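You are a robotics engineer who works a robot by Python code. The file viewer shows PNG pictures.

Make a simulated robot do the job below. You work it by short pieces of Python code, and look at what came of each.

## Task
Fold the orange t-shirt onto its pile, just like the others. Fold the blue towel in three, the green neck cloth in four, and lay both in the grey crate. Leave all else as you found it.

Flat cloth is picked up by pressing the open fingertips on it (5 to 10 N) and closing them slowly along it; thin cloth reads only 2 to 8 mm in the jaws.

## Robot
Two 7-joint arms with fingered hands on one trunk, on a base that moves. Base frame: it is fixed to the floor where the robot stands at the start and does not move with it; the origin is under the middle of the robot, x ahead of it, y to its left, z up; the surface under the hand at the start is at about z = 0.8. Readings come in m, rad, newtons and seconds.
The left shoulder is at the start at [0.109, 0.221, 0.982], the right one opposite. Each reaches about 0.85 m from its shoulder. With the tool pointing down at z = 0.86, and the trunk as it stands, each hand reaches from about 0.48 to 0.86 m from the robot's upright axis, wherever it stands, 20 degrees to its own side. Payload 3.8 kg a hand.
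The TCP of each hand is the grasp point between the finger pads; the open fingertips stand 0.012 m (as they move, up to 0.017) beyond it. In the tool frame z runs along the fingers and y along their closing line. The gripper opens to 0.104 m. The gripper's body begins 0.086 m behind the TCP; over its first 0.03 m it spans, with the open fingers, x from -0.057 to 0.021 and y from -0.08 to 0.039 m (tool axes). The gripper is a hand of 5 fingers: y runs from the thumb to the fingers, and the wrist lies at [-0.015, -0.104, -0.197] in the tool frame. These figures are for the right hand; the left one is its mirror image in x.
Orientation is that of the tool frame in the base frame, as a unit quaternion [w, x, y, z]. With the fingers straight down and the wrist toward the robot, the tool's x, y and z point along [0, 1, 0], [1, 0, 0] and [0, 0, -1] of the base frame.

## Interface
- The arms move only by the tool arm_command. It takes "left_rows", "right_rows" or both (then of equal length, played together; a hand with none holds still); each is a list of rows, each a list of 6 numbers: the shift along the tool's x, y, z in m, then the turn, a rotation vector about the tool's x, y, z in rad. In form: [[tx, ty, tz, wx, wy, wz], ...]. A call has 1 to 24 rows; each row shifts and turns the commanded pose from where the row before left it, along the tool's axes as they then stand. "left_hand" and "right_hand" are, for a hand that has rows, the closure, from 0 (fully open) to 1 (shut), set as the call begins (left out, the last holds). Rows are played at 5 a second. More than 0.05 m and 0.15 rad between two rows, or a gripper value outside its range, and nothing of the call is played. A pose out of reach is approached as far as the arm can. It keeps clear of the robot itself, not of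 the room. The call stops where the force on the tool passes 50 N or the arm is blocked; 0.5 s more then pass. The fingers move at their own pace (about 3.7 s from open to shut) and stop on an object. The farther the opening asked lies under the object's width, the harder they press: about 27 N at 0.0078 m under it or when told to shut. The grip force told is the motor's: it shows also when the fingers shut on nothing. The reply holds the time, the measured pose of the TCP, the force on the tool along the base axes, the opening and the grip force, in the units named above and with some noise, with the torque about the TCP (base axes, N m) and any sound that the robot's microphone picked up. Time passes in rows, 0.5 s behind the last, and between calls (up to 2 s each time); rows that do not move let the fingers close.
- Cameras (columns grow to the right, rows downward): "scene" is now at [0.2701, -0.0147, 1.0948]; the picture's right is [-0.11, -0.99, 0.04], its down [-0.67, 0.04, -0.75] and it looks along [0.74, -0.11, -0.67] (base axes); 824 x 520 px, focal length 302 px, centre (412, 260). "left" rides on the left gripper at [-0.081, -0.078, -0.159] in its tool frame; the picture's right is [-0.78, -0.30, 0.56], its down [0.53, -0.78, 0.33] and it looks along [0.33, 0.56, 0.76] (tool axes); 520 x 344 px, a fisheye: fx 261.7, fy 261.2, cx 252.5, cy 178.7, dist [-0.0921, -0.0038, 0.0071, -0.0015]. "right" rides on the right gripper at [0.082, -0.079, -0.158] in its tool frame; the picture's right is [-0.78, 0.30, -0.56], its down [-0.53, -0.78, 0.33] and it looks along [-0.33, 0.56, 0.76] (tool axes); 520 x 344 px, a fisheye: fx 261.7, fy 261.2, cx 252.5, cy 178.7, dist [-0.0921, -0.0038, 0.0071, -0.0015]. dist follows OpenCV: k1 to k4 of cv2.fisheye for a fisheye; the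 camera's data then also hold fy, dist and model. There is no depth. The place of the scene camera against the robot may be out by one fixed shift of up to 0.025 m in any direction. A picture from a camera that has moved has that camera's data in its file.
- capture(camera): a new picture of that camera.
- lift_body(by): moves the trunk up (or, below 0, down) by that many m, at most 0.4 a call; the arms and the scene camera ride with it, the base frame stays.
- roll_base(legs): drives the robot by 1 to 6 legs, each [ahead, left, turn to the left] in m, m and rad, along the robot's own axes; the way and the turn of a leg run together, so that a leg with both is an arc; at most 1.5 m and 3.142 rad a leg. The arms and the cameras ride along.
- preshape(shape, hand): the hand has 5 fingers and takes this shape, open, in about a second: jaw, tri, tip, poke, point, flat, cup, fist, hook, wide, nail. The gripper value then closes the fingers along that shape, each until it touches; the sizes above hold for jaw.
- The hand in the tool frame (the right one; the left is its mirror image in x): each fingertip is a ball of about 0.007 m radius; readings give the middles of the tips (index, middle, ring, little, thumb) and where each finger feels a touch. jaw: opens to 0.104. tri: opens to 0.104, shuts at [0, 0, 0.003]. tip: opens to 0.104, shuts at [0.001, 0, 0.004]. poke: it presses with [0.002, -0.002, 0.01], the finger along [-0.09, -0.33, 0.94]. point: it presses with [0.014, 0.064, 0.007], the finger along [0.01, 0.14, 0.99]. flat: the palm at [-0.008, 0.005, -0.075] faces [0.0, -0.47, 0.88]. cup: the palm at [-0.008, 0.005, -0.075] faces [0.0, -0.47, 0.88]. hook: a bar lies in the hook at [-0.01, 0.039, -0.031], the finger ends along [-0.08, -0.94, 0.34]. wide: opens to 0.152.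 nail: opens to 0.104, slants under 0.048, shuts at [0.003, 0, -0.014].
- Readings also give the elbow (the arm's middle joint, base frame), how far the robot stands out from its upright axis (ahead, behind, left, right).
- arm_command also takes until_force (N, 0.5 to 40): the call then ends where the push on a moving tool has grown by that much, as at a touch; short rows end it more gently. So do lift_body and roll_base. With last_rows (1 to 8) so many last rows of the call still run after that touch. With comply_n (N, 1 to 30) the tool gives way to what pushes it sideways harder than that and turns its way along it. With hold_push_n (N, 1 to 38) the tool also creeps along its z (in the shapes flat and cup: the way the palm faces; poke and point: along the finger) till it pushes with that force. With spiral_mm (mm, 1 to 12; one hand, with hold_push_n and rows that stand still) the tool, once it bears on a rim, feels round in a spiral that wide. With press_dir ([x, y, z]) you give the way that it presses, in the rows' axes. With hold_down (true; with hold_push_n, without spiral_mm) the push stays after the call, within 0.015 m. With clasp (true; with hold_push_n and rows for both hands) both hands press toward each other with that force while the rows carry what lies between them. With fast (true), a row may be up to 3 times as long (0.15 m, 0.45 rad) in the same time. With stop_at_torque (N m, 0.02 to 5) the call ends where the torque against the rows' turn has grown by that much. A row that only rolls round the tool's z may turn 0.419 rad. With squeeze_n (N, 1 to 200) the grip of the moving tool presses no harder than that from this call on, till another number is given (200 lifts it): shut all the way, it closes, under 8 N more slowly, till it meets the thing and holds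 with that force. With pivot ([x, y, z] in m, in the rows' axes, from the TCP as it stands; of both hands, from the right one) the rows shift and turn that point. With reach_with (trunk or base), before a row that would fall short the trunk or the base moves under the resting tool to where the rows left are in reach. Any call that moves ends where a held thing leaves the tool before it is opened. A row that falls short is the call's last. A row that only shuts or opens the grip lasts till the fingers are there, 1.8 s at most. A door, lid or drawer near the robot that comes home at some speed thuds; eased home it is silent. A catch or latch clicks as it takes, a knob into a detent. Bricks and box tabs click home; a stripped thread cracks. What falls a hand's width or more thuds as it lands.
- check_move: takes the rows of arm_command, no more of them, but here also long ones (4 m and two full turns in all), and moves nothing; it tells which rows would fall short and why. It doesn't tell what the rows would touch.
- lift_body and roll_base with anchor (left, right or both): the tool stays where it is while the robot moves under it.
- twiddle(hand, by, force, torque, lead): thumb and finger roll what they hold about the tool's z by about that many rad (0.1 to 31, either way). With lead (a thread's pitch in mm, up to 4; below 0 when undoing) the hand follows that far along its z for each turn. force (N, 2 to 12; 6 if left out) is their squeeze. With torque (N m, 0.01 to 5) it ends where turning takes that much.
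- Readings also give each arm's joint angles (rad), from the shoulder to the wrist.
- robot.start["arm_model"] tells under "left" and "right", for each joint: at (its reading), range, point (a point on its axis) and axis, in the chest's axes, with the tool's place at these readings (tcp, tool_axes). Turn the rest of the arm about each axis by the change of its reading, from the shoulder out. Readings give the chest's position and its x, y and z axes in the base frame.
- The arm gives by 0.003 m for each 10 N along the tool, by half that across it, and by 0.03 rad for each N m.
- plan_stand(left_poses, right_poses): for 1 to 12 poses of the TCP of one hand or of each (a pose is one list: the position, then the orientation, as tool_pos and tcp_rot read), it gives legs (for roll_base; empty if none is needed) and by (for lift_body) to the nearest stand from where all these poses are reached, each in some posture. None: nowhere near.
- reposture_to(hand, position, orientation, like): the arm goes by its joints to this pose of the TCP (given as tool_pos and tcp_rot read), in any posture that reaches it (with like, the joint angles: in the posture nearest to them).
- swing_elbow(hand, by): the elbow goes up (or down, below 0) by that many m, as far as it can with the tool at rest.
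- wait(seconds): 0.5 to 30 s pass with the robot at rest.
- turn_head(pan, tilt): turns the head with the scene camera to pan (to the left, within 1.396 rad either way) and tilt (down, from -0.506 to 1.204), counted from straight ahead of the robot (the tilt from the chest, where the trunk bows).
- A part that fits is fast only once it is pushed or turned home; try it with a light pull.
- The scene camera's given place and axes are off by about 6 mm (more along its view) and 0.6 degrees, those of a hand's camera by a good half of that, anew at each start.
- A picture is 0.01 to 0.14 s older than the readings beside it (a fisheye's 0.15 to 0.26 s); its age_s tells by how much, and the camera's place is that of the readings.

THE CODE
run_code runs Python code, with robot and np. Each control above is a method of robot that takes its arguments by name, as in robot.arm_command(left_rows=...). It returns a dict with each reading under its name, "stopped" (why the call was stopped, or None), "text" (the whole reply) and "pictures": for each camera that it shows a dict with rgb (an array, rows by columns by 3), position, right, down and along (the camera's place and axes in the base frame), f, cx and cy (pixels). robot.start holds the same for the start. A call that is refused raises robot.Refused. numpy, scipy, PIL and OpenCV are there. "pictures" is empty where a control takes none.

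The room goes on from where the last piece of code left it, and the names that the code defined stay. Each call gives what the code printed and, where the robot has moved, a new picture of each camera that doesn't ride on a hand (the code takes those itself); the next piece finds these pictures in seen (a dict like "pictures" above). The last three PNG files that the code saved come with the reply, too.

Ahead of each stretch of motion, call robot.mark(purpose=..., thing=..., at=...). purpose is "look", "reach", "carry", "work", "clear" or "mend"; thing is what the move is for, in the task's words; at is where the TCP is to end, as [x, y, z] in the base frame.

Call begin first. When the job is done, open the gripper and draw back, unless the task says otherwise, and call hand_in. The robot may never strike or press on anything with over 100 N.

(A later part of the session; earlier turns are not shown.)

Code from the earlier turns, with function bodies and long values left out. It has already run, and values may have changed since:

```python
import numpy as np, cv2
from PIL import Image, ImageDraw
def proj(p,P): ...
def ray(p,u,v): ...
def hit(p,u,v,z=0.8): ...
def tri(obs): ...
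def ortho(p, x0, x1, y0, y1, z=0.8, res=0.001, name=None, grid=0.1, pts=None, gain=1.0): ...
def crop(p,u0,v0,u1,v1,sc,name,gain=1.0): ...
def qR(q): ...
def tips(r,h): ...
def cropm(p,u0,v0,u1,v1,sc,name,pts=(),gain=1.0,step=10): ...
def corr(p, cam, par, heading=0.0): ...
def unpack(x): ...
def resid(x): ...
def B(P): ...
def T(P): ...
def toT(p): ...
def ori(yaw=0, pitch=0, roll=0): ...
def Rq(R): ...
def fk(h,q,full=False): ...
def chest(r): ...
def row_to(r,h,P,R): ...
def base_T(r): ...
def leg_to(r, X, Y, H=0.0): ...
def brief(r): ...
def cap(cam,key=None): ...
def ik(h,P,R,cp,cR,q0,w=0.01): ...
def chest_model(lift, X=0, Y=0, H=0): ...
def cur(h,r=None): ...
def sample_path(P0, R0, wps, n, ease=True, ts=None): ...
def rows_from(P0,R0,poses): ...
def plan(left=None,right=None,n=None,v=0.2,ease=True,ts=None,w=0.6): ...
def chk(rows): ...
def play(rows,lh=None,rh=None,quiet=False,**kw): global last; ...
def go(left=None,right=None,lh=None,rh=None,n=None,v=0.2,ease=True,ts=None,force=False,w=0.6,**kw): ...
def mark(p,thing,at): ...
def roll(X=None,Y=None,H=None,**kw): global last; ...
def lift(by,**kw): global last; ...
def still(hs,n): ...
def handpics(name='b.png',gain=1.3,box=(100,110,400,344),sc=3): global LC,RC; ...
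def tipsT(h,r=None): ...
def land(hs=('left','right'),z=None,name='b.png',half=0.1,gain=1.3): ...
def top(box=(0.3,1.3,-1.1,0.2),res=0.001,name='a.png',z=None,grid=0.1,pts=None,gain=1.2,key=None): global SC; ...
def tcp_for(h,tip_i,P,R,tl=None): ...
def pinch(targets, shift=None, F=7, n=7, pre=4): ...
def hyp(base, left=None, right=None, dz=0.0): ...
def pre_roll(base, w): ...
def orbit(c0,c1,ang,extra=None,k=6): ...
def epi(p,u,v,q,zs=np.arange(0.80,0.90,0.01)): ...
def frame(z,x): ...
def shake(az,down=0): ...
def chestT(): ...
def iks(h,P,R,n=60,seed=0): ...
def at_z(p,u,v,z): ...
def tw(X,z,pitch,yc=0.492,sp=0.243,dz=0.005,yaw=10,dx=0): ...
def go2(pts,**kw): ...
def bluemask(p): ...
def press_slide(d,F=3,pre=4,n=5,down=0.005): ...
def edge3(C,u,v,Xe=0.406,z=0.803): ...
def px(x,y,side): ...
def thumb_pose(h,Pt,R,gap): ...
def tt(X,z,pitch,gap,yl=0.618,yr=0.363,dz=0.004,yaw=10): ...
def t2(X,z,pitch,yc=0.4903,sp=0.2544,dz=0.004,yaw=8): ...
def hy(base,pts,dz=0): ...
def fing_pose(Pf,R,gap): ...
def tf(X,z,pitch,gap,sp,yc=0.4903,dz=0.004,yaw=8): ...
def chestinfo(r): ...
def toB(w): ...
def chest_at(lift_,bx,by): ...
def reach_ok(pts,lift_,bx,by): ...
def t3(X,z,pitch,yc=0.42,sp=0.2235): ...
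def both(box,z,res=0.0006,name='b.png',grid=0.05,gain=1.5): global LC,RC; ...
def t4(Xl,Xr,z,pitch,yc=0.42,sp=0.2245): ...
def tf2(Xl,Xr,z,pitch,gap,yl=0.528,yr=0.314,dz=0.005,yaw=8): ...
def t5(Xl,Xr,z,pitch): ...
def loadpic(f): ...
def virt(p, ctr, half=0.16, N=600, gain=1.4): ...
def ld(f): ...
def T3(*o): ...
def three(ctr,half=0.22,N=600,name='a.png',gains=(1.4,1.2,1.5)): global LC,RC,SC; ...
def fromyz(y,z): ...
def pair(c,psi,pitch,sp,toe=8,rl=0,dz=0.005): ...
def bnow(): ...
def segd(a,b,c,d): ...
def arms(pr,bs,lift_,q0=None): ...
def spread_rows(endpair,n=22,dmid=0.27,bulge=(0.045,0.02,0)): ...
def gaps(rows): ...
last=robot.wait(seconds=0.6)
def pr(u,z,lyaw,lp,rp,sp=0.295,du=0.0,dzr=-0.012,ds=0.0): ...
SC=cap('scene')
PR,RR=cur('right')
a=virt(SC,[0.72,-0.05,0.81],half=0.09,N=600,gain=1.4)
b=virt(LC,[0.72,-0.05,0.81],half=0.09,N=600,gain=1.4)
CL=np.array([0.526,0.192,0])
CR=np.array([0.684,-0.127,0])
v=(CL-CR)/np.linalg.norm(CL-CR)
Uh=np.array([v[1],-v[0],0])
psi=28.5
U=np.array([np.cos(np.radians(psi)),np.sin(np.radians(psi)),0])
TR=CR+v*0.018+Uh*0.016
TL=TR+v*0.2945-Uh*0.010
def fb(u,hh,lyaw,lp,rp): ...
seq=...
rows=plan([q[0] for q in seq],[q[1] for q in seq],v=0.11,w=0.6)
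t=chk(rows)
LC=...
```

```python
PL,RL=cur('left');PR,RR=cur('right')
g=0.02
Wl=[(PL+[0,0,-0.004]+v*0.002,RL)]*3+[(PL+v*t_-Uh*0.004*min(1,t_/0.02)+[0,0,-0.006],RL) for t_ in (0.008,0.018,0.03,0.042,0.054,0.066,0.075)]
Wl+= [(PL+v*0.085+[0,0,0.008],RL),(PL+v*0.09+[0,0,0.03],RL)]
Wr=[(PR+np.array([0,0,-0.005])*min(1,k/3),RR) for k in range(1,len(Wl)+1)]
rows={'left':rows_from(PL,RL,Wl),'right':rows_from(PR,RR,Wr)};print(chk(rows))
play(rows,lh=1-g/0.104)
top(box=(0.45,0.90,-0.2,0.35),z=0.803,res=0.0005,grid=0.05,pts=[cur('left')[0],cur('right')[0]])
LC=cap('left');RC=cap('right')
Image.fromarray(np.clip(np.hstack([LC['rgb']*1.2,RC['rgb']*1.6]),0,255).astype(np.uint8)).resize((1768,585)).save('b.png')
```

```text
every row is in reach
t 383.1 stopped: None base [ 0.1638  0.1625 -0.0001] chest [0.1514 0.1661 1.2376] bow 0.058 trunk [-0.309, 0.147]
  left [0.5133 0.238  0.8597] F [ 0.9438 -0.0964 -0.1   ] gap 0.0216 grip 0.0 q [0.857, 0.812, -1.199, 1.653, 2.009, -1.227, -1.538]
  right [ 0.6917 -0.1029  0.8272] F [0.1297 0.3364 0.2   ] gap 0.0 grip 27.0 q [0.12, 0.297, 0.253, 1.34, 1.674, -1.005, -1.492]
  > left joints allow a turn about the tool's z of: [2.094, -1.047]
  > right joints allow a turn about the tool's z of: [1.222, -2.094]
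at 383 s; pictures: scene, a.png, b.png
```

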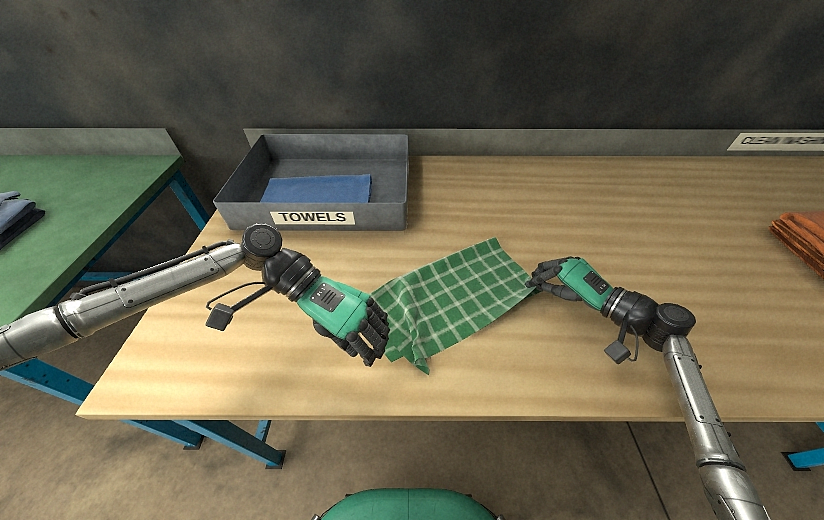

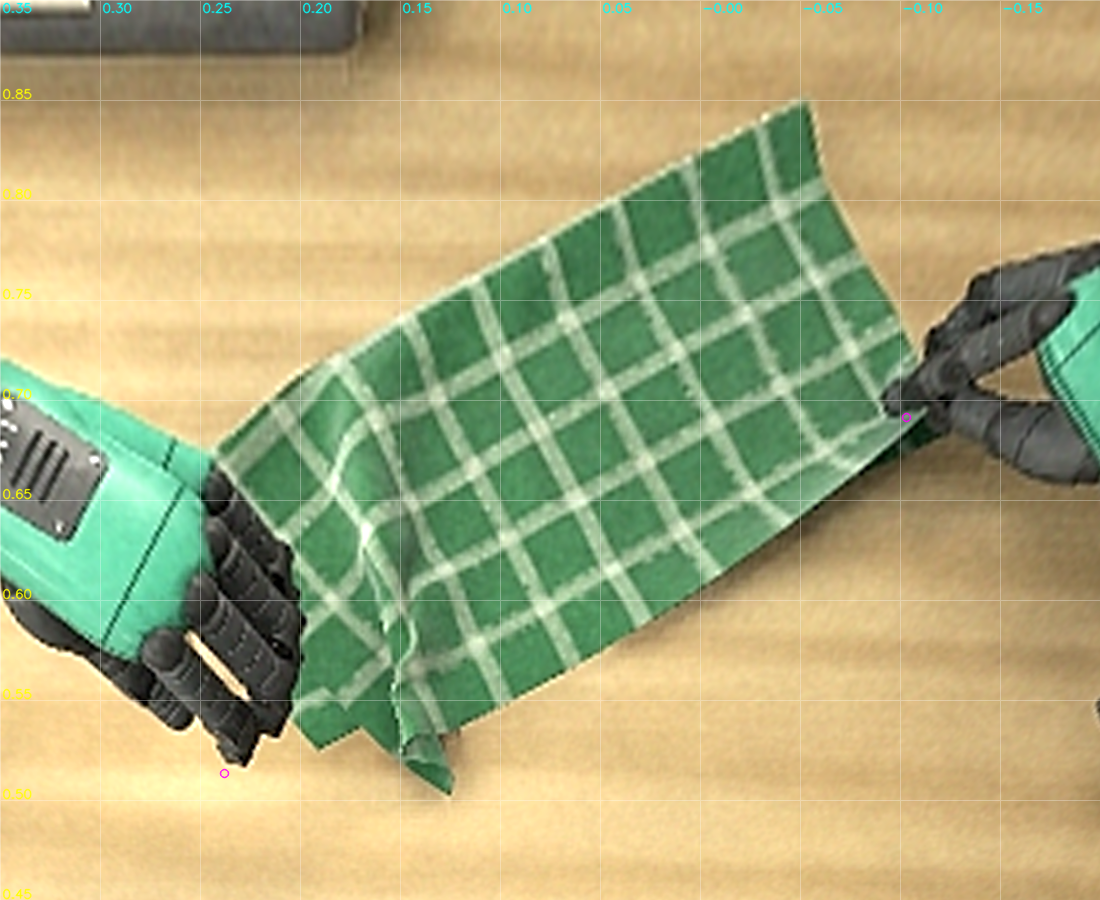

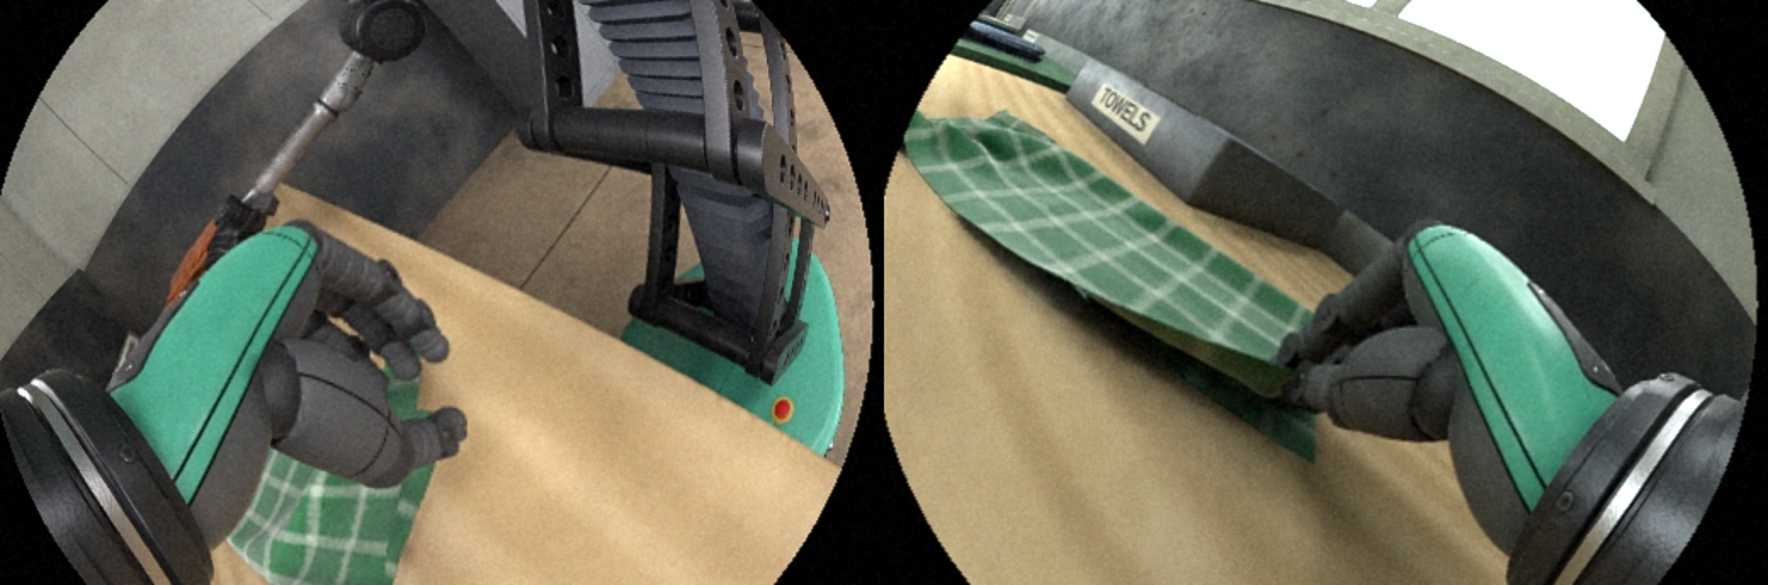

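```python
SC=cap('scene');LC=cap('left');RC=cap('right')
a=cropm(SC,370,310,460,390,10,None,gain=1.3,step=10)
b=virt(RC,[0.54,0.14,0.815],half=0.07,N=800,gain=1.8)
Image.fromarray(np.hstack([a,b])).save('a.png')
```

```text
at 383 s; pictures: a.png
```

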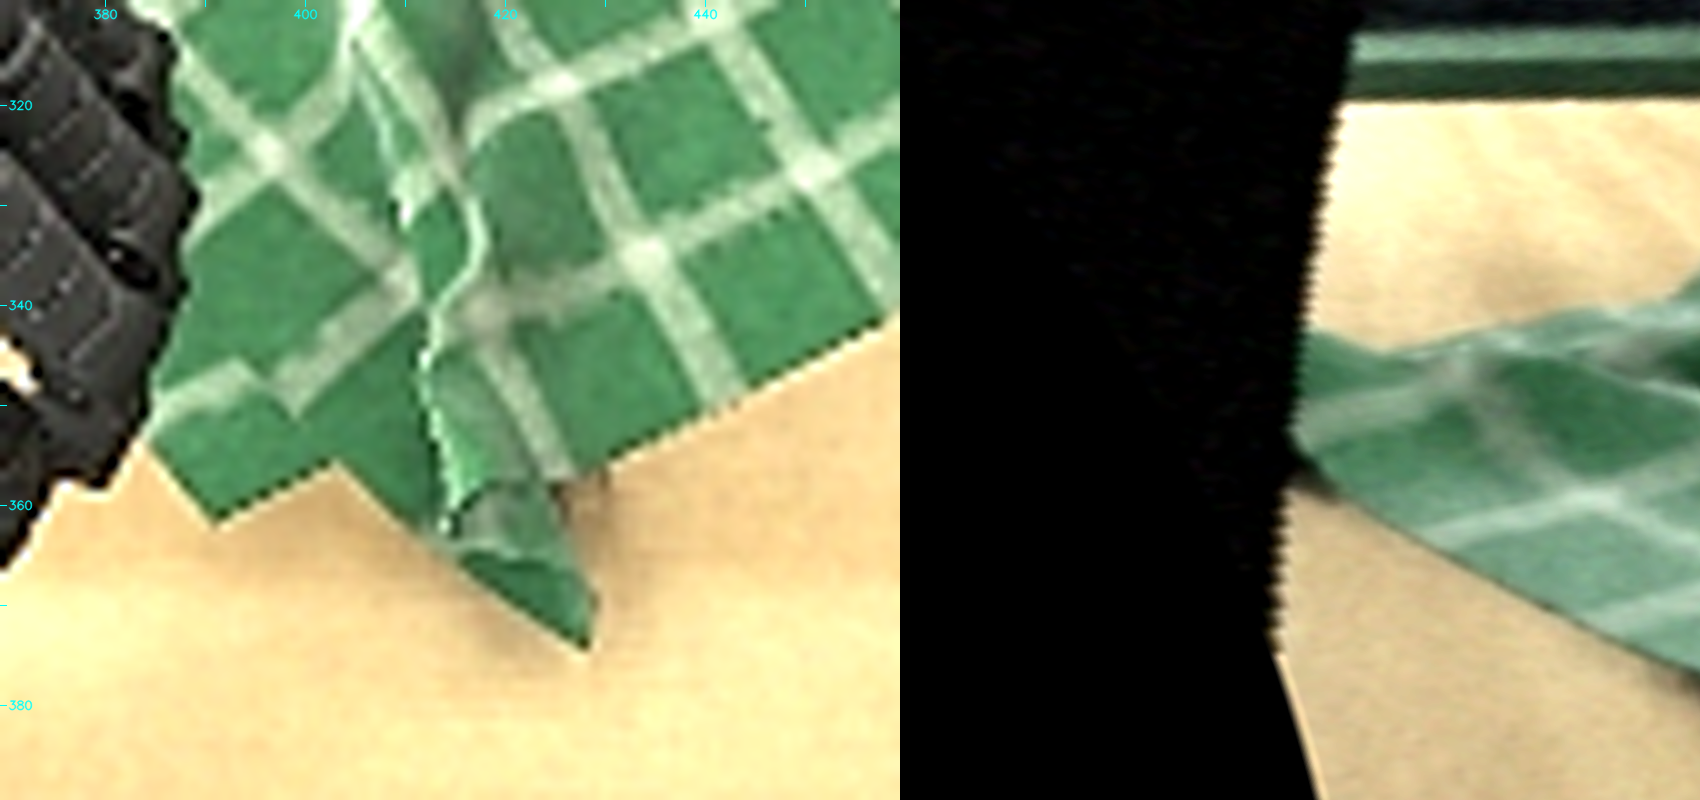

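```python
mark('mend','green neck cloth',[0.587,0.157,0.817])
g=0.034
go(left=[([0.55,0.195,0.868],ori(-98,10,0)),([0.587,0.158,0.848],ori(-78,3,0))],v=0.1,lh=1-g/0.104)
SC=cap('scene');LC=cap('left')
cropm(LC,180,110,440,344,4.5,'a.png',gain=1.3,step=10,pts=list(tipsT('left')))
ortho(LC,0.47,0.72,0.05,0.30,z=0.804,res=0.0003,name='b.png',grid=0.02,gain=1.3,pts=tipsT('left'))
```

```text
t 385.0 stopped: None base [ 0.1639  0.1626 -0.0001] chest [0.1513 0.166  1.2378] bow 0.058 trunk [-0.309, 0.147]
  left [0.5864 0.1577 0.8479] F [ 0.9438 -0.0964  0.3   ] gap 0.0354 grip 0.1 q [0.997, 0.654, -1.372, 1.73, 1.321, -0.801, -0.435]
  right [ 0.6917 -0.1029  0.8272] F [0.0321 0.3146 0.2   ] gap 0.0 grip 26.5 q [0.12, 0.297, 0.253, 1.34, 1.674, -1.005, -1.492]
  > left joints allow a turn about the tool's z of: [2.618, -2.269]
at 385 s; pictures: scene, a.png, b.png
```

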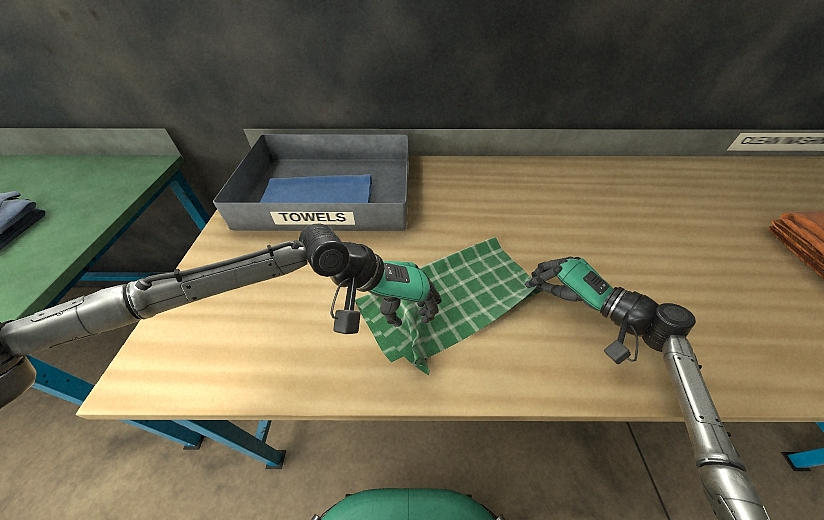

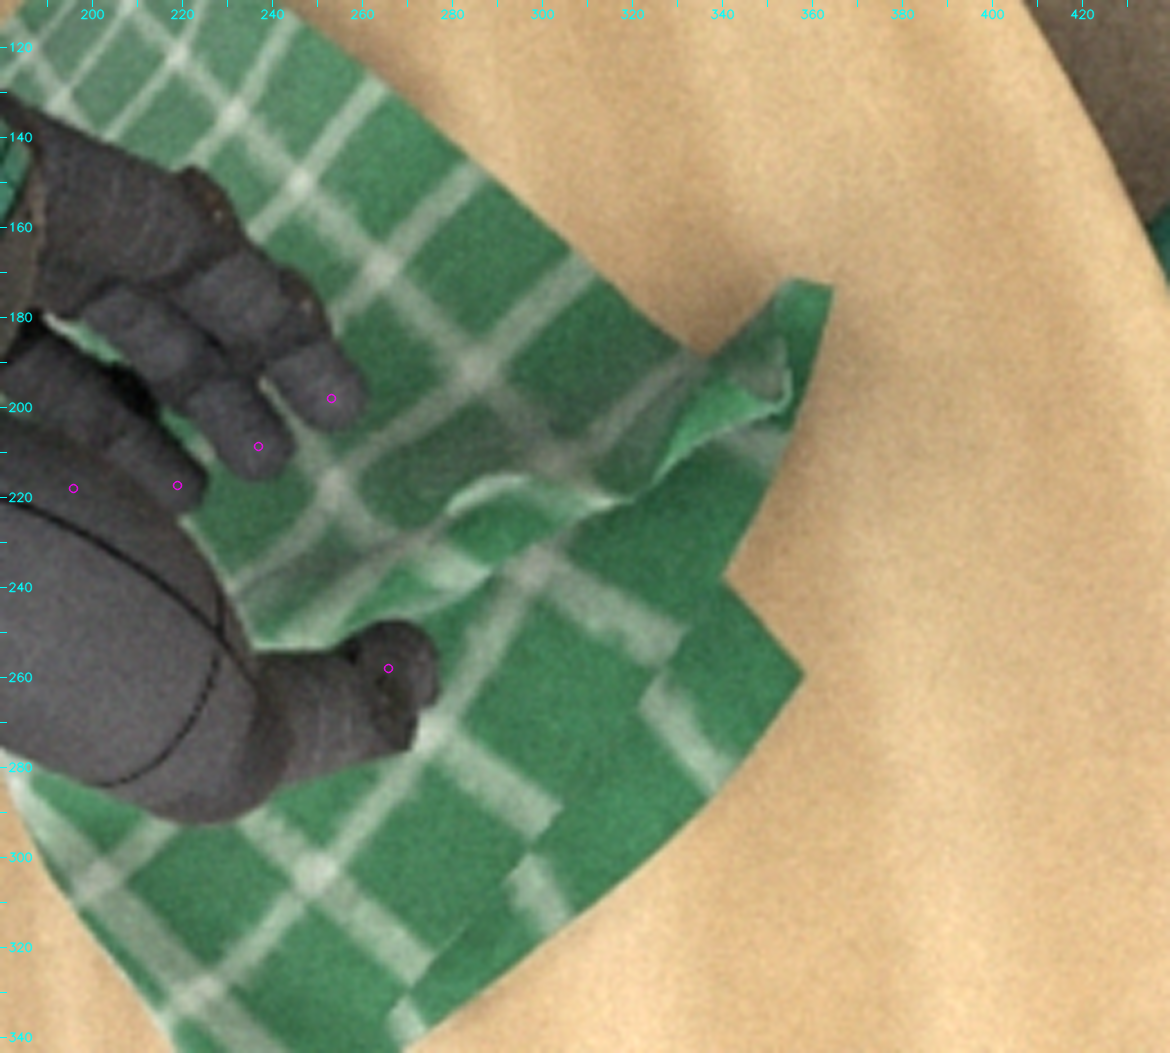

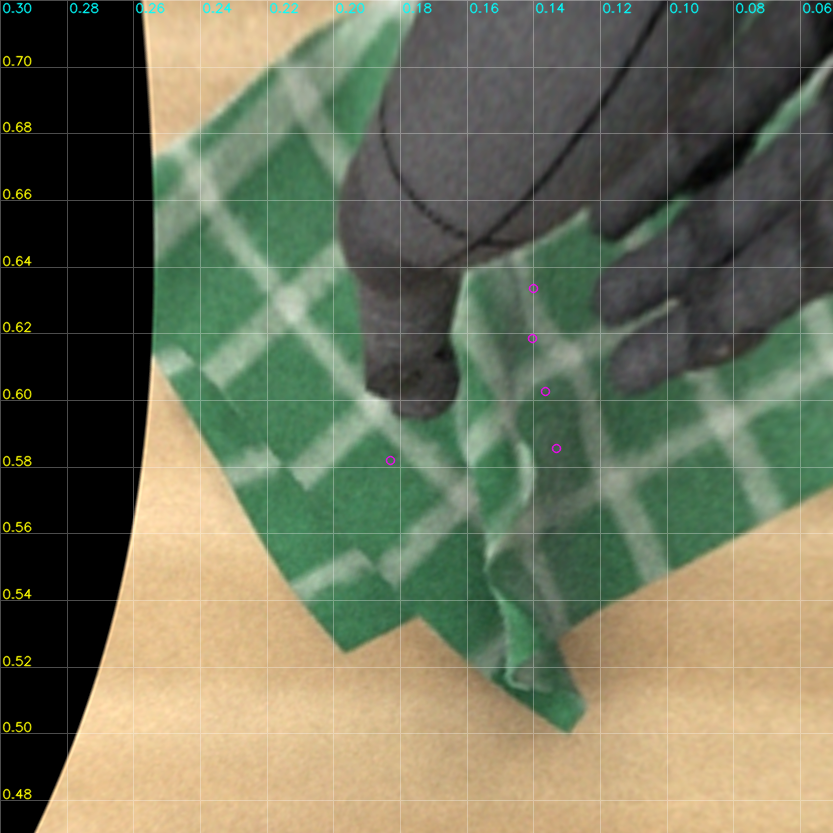

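```python
print('tip',T3((SC,428,374),(LC,364,173)))
print('foldv',T3((SC,429,370),(LC,355,171)))
print('ridge end',T3((SC,414,362),(LC,355,198)))
print('ridge l9',T3((SC,413,346),(LC,316,221)))
print('ridge top',T3((SC,417,334),(LC,292,216)))
print('left hem l8',T3((SC,399,350),(LC,329,254)))
print('left hem x',T3((SC,403,356),(LC,340,238)))
print('top hem l2',T3((SC,426,357),(LC,335,188)),'l3',T3((SC,442,350),(LC,309,167)))
print('low corner',T3((SC,391,362),(LC,358,260)))
a=cropm(SC,395,335,445,385,16,None,gain=1.3,step=5);b=cropm(LC,305,155,385,235,10,None,gain=1.5,step=10)
Image.fromarray(np.hstack([a,b])).save('a.png')
```

```text
tip (array([0.502 , 0.1263, 0.8019]), 2.2)
foldv (array([0.5081, 0.124 , 0.8062]), 1.4)
ridge end (array([0.5146, 0.1512, 0.8207]), 3.6)
ridge l9 (array([0.5544, 0.1519, 0.8021]), 1.7)
ridge top (array([0.5716, 0.1445, 0.8137]), 2.9)
left hem l8 (array([0.5548, 0.1791, 0.7838]), 2.2)
left hem x (array([0.5391, 0.1707, 0.793 ]), 1.8)
top hem l2 (array([0.5315, 0.1291, 0.8033]), 3.1) l3 (array([0.5492, 0.0978, 0.7988]), 0.6)
low corner (array([0.5285, 0.1932, 0.7905]), 2.5)
at 385 s; pictures: a.png
```

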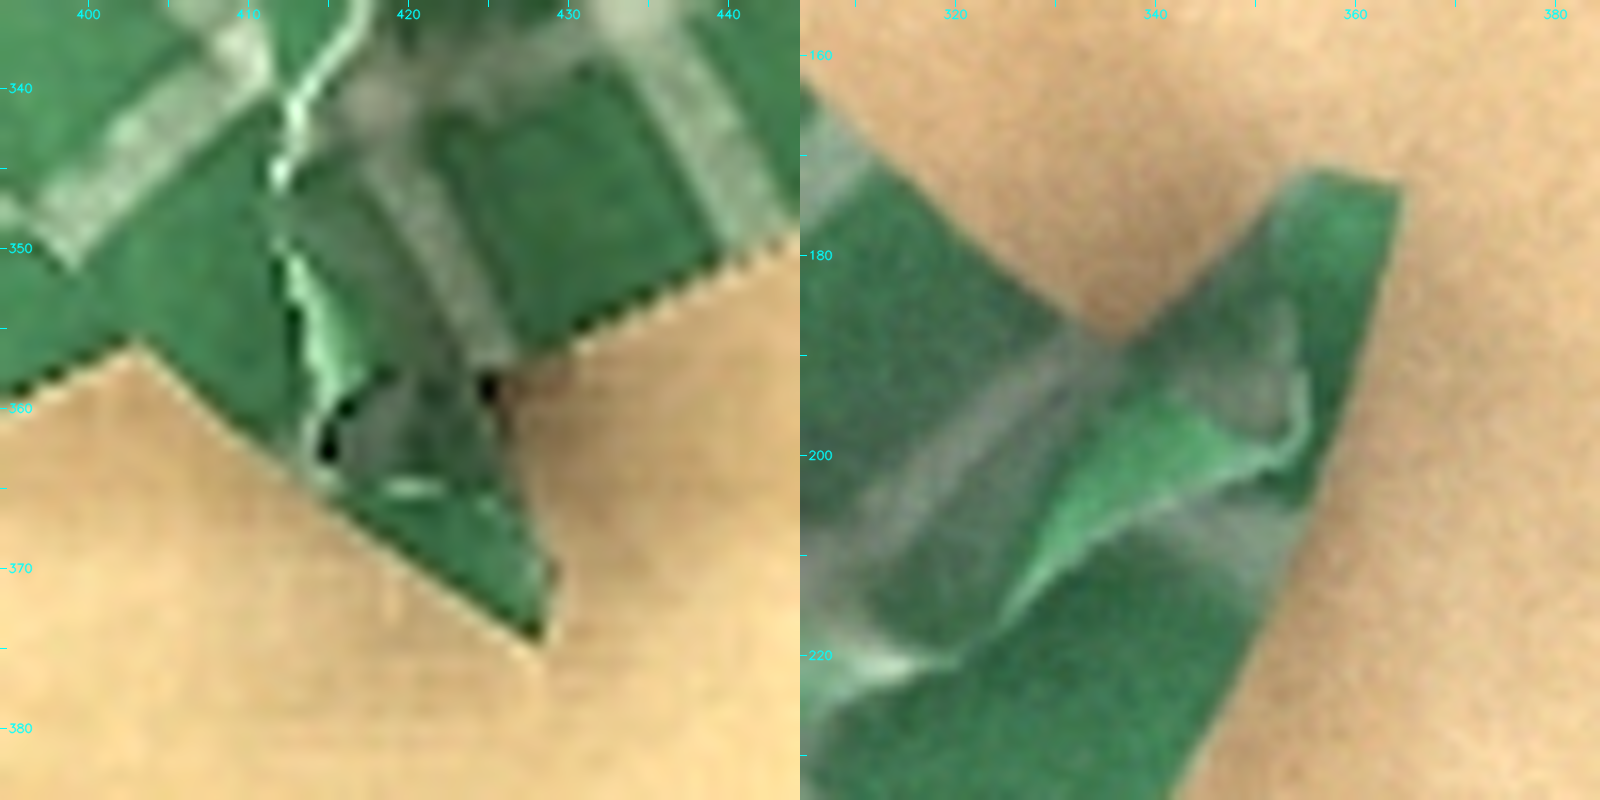

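```python
mark('mend','green neck cloth',[0.51,0.137,0.811])
go(left=[([0.535,0.144,0.85],ori(-62,2,0)),([0.509,0.136,0.838],ori(-54,0,0)),([0.508,0.135,0.818],ori(-52,0,0))],v=0.08)
print(tipsT('left'))
LC=cap('left')
cropm(LC,190,150,350,310,6,'a.png',gain=1.3,step=10,pts=list(tipsT('left'))+[cur('left')[0]+[0,0,-0.009]])
```

```text
t 387.4 stopped: None base [ 0.1639  0.1626 -0.0001] chest [0.1512 0.1661 1.2378] bow 0.057 trunk [-0.309, 0.147]
  left [0.5086 0.135  0.819 ] F [ 0.8244 -0.0207  0.4   ] gap 0.0354 grip 0.1 q [0.763, 0.642, -1.391, 2.026, 0.492, -0.962, 0.531]
  right [ 0.6916 -0.1029  0.8273] F [0.0321 0.3146 0.2   ] gap 0.0 grip 26.9 q [0.12, 0.297, 0.253, 1.34, 1.674, -1.005, -1.492]
  > left joints allow a turn about the tool's z of: [3.491, -1.92]
[[0.5186 0.1127 0.8153]
 [0.5324 0.1234 0.8147]
 [0.5451 0.134  0.819 ]
 [0.5592 0.1399 0.8313]
 [0.4933 0.1558 0.8157]]
at 387 s; pictures: scene, a.png
```

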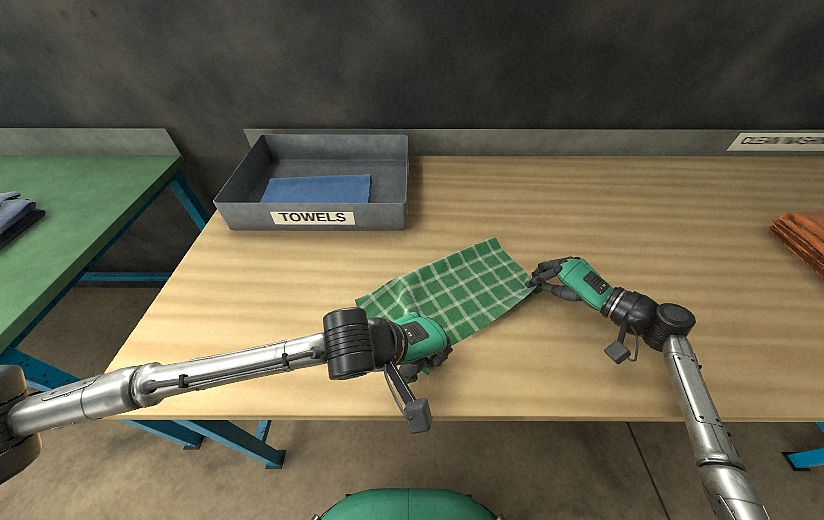

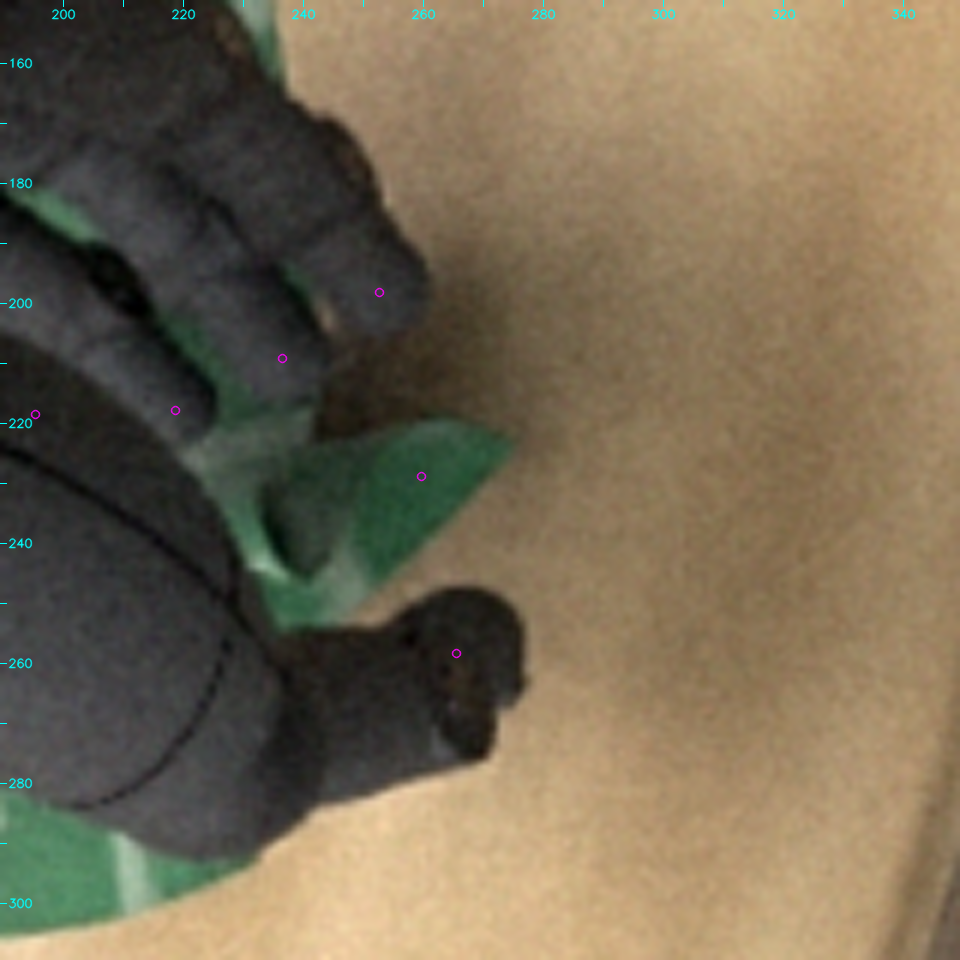

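```python
P,R=cur('left')
R2=ori(-52,0,6)
rows={'left':rows_from(P,R,[(P+np.array([0.001,0.001,-0.0075])*min(1,k/2),R2 if k>1 else ori(-52,0,3)) for k in range(1,3)])}
play(rows,quiet=True);print(cur('left')[0],last['left_wrist_force'],tipsT('left')[:,2])
play({'left':[[0.0]*6]*7},lh=1)
P,R=cur('left'); print(R.inv().apply(tipsT('left')-P)[[0,1,4]])
LC=cap('left')
cropm(LC,190,150,350,310,6,'a.png',gain=1.5,step=10)
```

```text
[0.5094 0.1363 0.8109] [0.7, -0.5, 0.2] [0.8067 0.8079 0.8138 0.8276 0.8076]
t 391.8 stopped: None base [ 0.1639  0.1626 -0.0001] chest [0.1513 0.1662 1.2378] bow 0.058 trunk [-0.309, 0.147]
  left [0.5093 0.1361 0.8111] F [ 0.6946 -0.3571  0.5   ] gap 0.0 grip 26.7 q [0.744, 0.618, -1.421, 2.03, 0.351, -1.011, 0.553]
  right [ 0.6916 -0.1029  0.827 ] F [0.2273 0.3582 0.2   ] gap 0.0 grip 27.0 q [0.12, 0.297, 0.253, 1.339, 1.674, -1.007, -1.494]
  > left joints allow a turn about the tool's z of: [3.665, -1.92]
[[-0.0075  0.0028  0.0044]
 [ 0.0118 -0.0003  0.0042]
 [ 0.0001  0.001   0.002 ]]
at 392 s; pictures: scene, a.png
```

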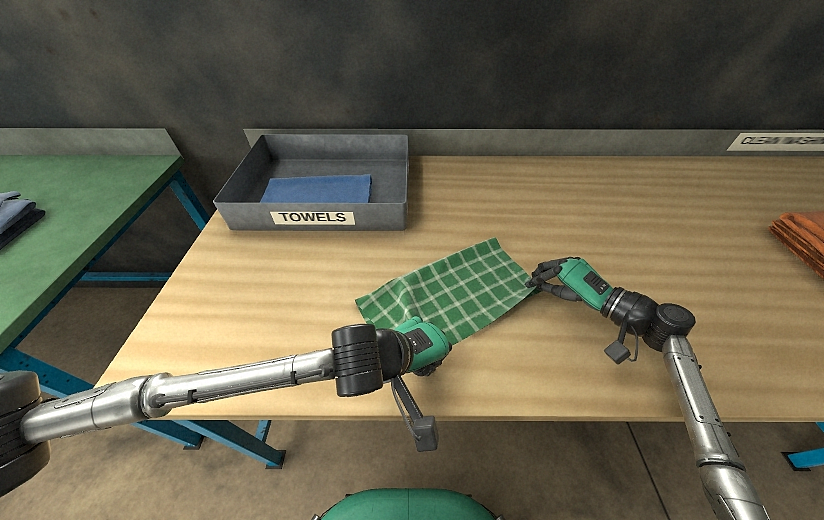

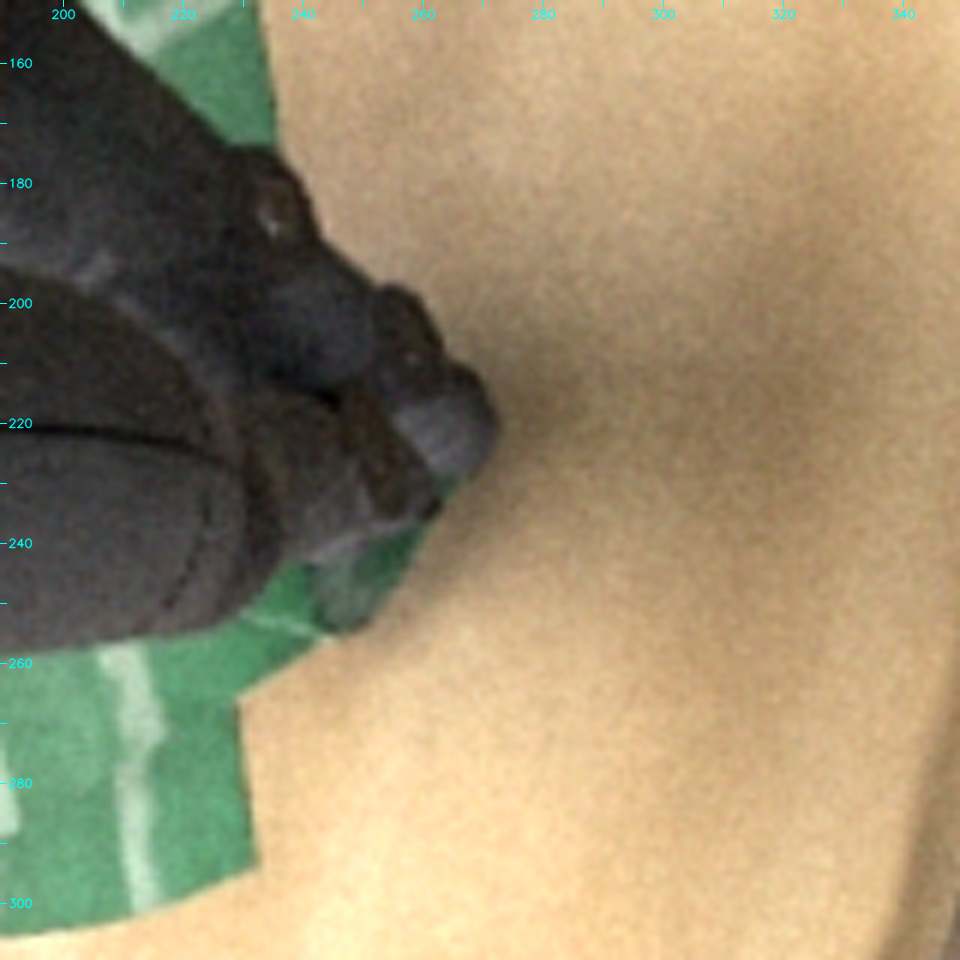

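```python
P,R=cur('left')
go(left=[(P+[0.004,0.004,0.02],ori(-52,3,4)),(P+U*0.04+v*0.012+[0,0,0.065],ori(-50,12,0))],v=0.07)
P,R=cur('left'); print(R.inv().apply(tipsT('left')-P)[[0,1,4]])
three(P+[0,-0.01,-0.035],0.08,gains=(1.6,1.3,1.7))
```

```text
t 393.7 stopped: None base [ 0.1639  0.1626 -0.0001] chest [0.1513 0.1662 1.2381] bow 0.057 trunk [-0.309, 0.147]
  left [0.539  0.1661 0.876 ] F [ 0.8462 -0.1183  0.3   ] gap 0.0 grip 2.8 q [0.768, 0.852, -1.309, 2.171, 0.476, -0.771, 0.564]
  right [ 0.6917 -0.1029  0.827 ] F [0.3249 0.38   0.2   ] gap 0.0 grip 26.9 q [0.12, 0.297, 0.253, 1.337, 1.674, -1.007, -1.494]
  > left joints allow a turn about the tool's z of: [3.84, -1.92]
[[-0.0083  0.0038  0.0052]
 [ 0.0121  0.0034  0.0042]
 [ 0.001  -0.0027  0.0023]]
at 394 s; pictures: scene, a.png
```

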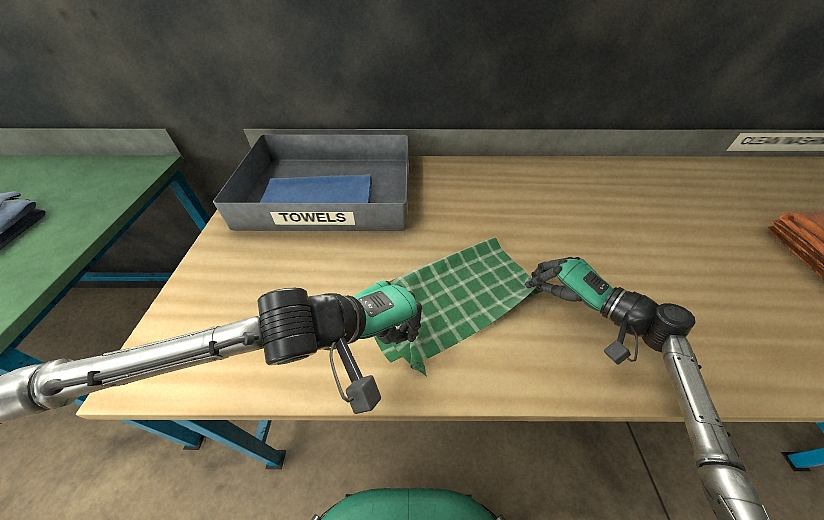

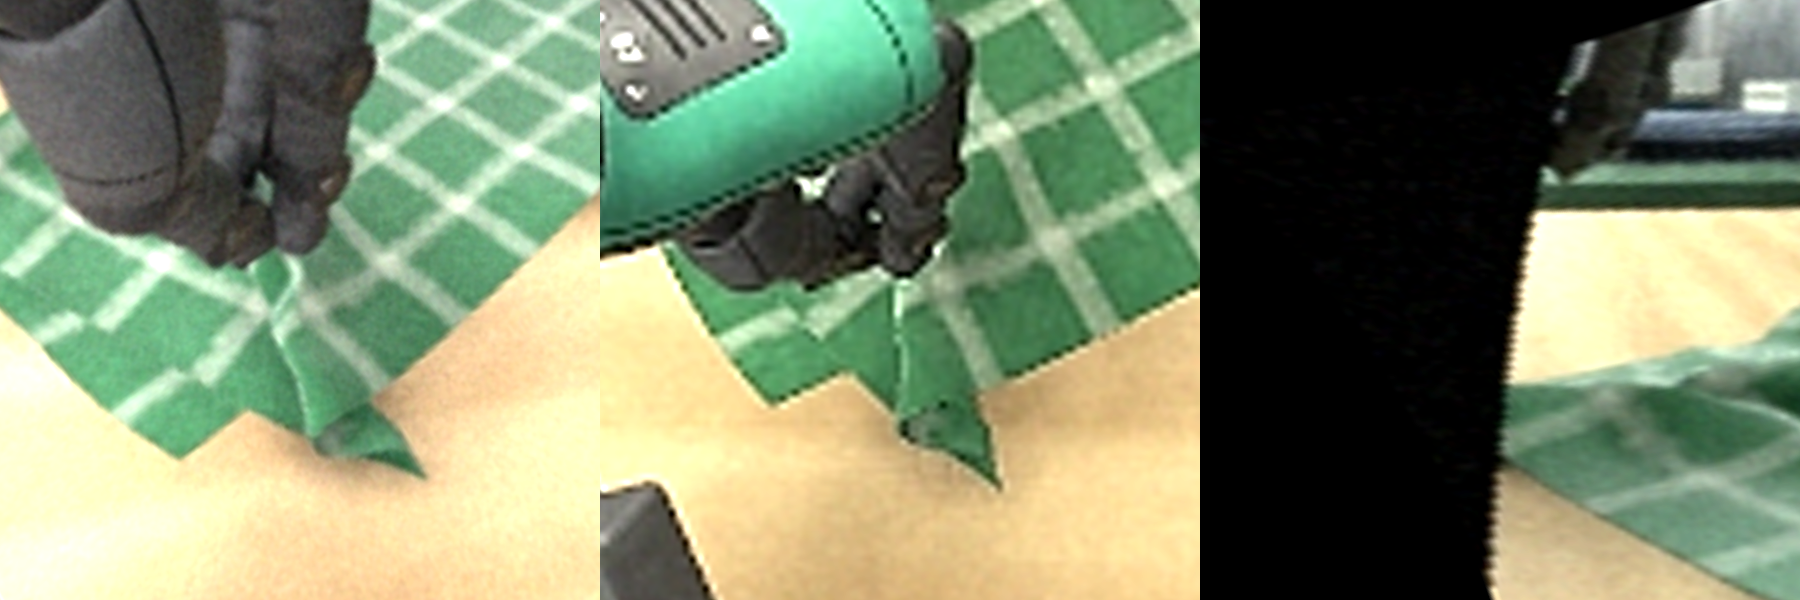

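```python
LC=cap('left');SC=cap('scene')
a=ortho(LC,0.48,0.62,0.08,0.23,z=0.803,res=0.00018,name='a.png',grid=0.01,gain=1.3); a=np.array(Image.open('a.png'))
b=ortho(SC,0.48,0.62,0.08,0.23,z=0.803,res=0.00018,name='a.png',grid=0.01,gain=1.3); b=np.array(Image.open('a.png'))
Image.fromarray(np.hstack([a,b])).save('a.png');print(LC['position'],SC['position'])
```

```text
[0.4062 0.1969 1.0159] [0.2987 0.1518 1.3257]
at 394 s; pictures: a.png
```

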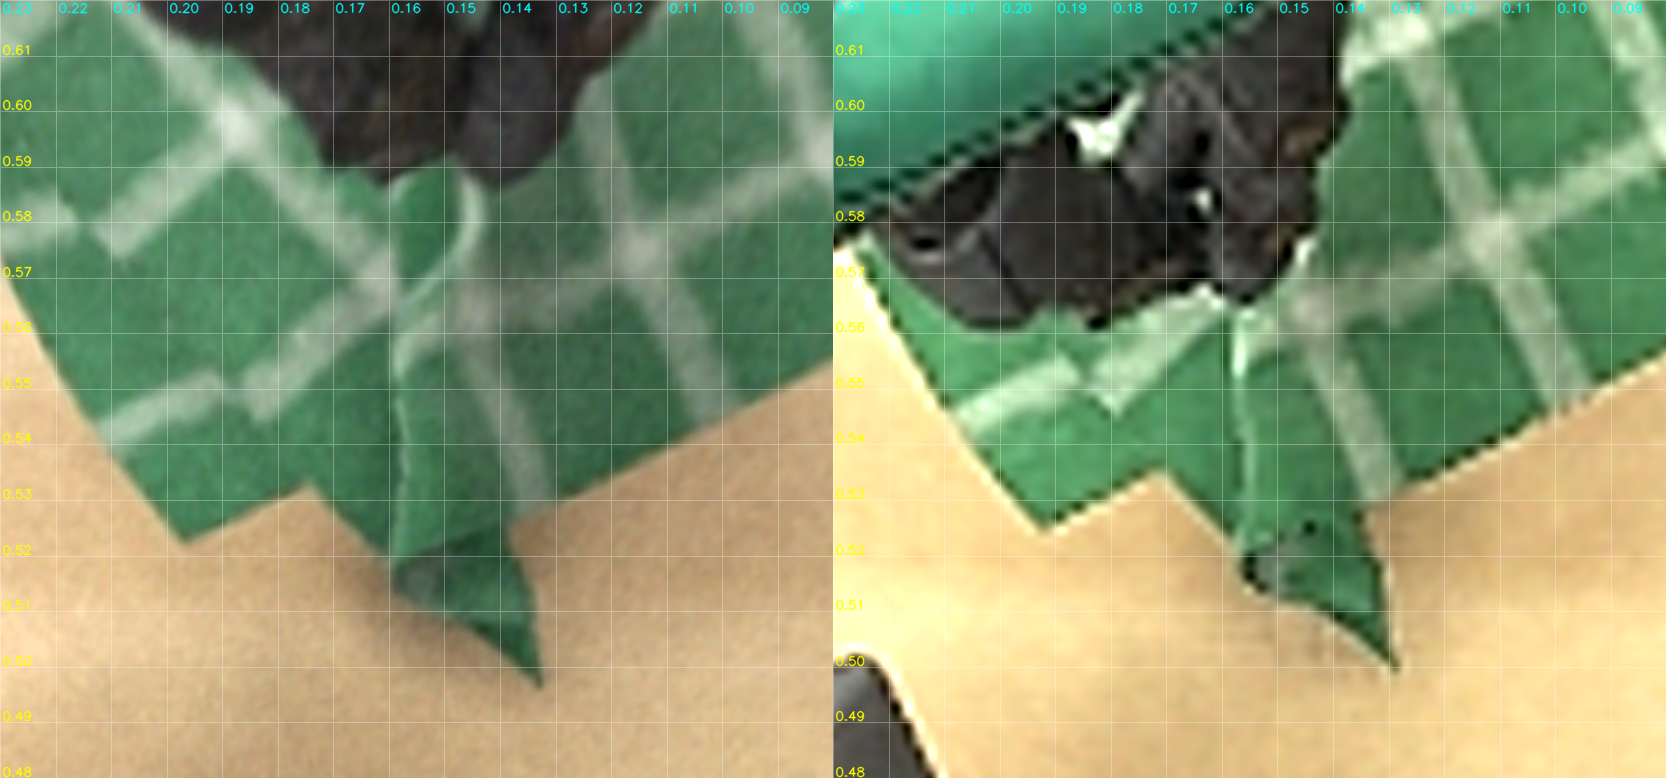

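```python
mark('mend','green neck cloth',[0.592,0.157,0.815])
g=0.032
go(left=[([0.578,0.159,0.862],ori(-70,4,0)),([0.592,0.157,0.838],ori(-79,1,0)),([0.593,0.157,0.8155],ori(-80,0,0))],v=0.07,lh=1-g/0.104)
print(tipsT('left'))
LC=cap('left')
cropm(LC,190,150,350,310,6,'a.png',gain=1.3,step=10,pts=list(tipsT('left'))+[cur('left')[0]+[0,0,-0.004]])
```

```text
t 396.3 stopped: None base [ 0.1639  0.1627 -0.0001] chest [0.1509 0.1662 1.2384] bow 0.057 trunk [-0.309, 0.147]
  left [0.5937 0.1569 0.816 ] F [ 0.7268 -0.0425  0.4   ] gap 0.031 grip 0.0 q [1.072, 0.592, -1.51, 1.609, 1.386, -0.744, -0.492]
  right [ 0.6917 -0.1029  0.827 ] F [0.0861 0.5316 0.2   ] gap 0.0 grip 27.2 q [0.12, 0.297, 0.253, 1.335, 1.676, -1.007, -1.496]
  > left joints allow a turn about the tool's z of: [2.443, -2.443]
[[0.5917 0.1326 0.8115]
 [0.6091 0.1368 0.8115]
 [0.6252 0.1384 0.8158]
 [0.6397 0.1401 0.8279]
 [0.5893 0.1805 0.8134]]
at 396 s; pictures: scene, a.png
```

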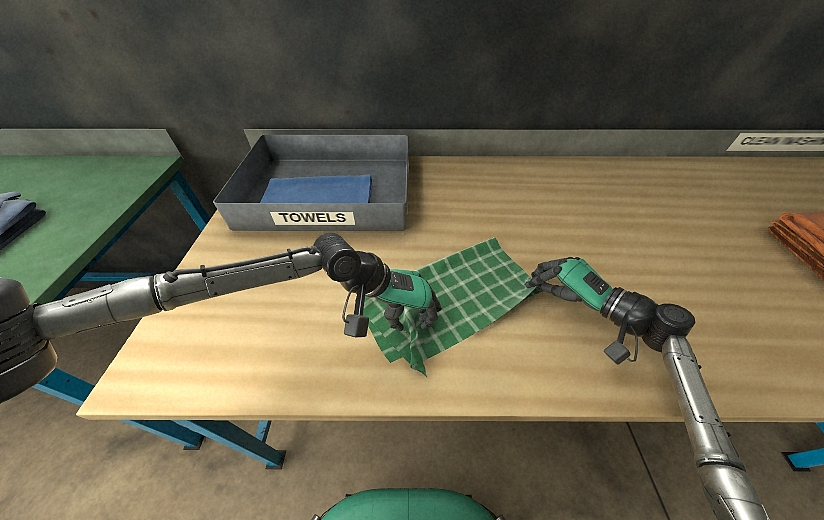

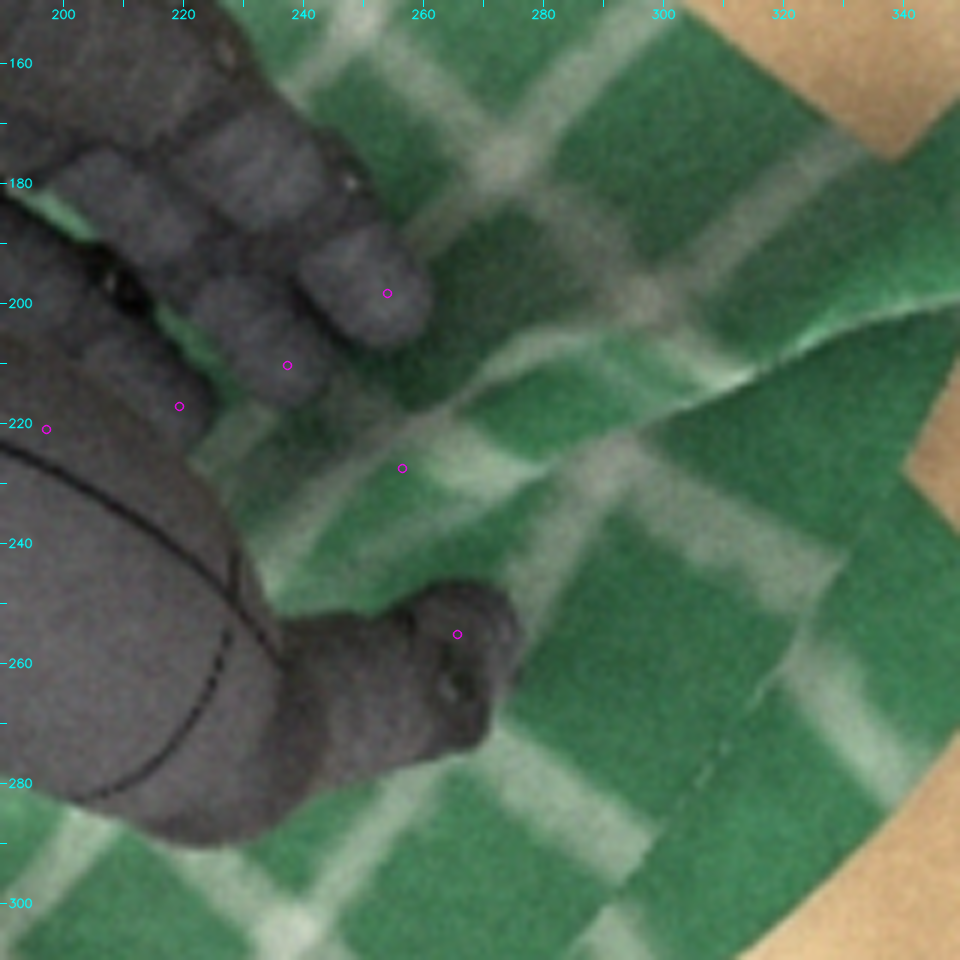

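```python
P,R=cur('left')
R2=ori(-80,2,0)
rows={'left':rows_from(P,R,[(P+np.array([0,0,-0.003]),R2)]*8)}
play(rows,lh=1)
P,R=cur('left'); print(R.inv().apply(tipsT('left')-P)[[0,1,4]])
go(left=[(P+U*0.006+[0,0,0.03],ori(-80,4,0))],v=0.05)
P,R=cur('left'); print(R.inv().apply(tipsT('left')-P)[[0,1,4]])
LC=cap('left');SC=cap('scene')
a=cropm(LC,170,120,420,344,4,None,gain=1.3,step=20);b=virt(SC,[0.59,0.16,0.81],half=0.13,N=a.shape[0]-100,gain=1.2);b=np.vstack([b,np.zeros((100,b.shape[1],3),np.uint8)])
Image.fromarray(np.hstack([a,b])).save('a.png')
```

```text
t 398.3 stopped: None base [ 0.1638  0.1625 -0.0001] chest [0.1507 0.1662 1.2384] bow 0.057 trunk [-0.309, 0.147]
  left [0.5935 0.1571 0.8133] F [ 0.651  -0.1619  1.2   ] gap 0.0 grip 26.6 q [1.049, 0.6, -1.496, 1.597, 1.433, -0.717, -0.557]
  right [ 0.6916 -0.103   0.8271] F [0.1837 0.5534 0.2   ] gap 0.0 grip 27.0 q [0.12, 0.297, 0.253, 1.335, 1.676, -1.007, -1.496]
  > left joints allow a turn about the tool's z of: [2.443, -2.618]
[[-0.0063  0.0042  0.004 ]
 [ 0.0113  0.0041  0.0032]
 [ 0.001  -0.0079  0.0042]]
t 399.6 stopped: None base [ 0.1639  0.1626 -0.0001] chest [0.1508 0.1661 1.2384] bow 0.057 trunk [-0.309, 0.147]
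  left [0.5993 0.159  0.8432] F [ 0.868  -0.2159  0.1   ] gap 0.0 grip 26.9 q [1.07, 0.642, -1.457, 1.656, 1.459, -0.735, -0.548]
  right [ 0.6916 -0.103   0.827 ] F [0.0861 0.5316 0.1   ] gap 0.0 grip 27.0 q [0.12, 0.297, 0.253, 1.335, 1.676, -1.007, -1.496]
  > left joints allow a turn about the tool's z of: [2.618, -2.443]
[[-0.0062  0.0032  0.0035]
 [ 0.0089  0.0044  0.0056]
 [ 0.0004 -0.0067  0.0034]]
at 400 s; pictures: scene, a.png
```

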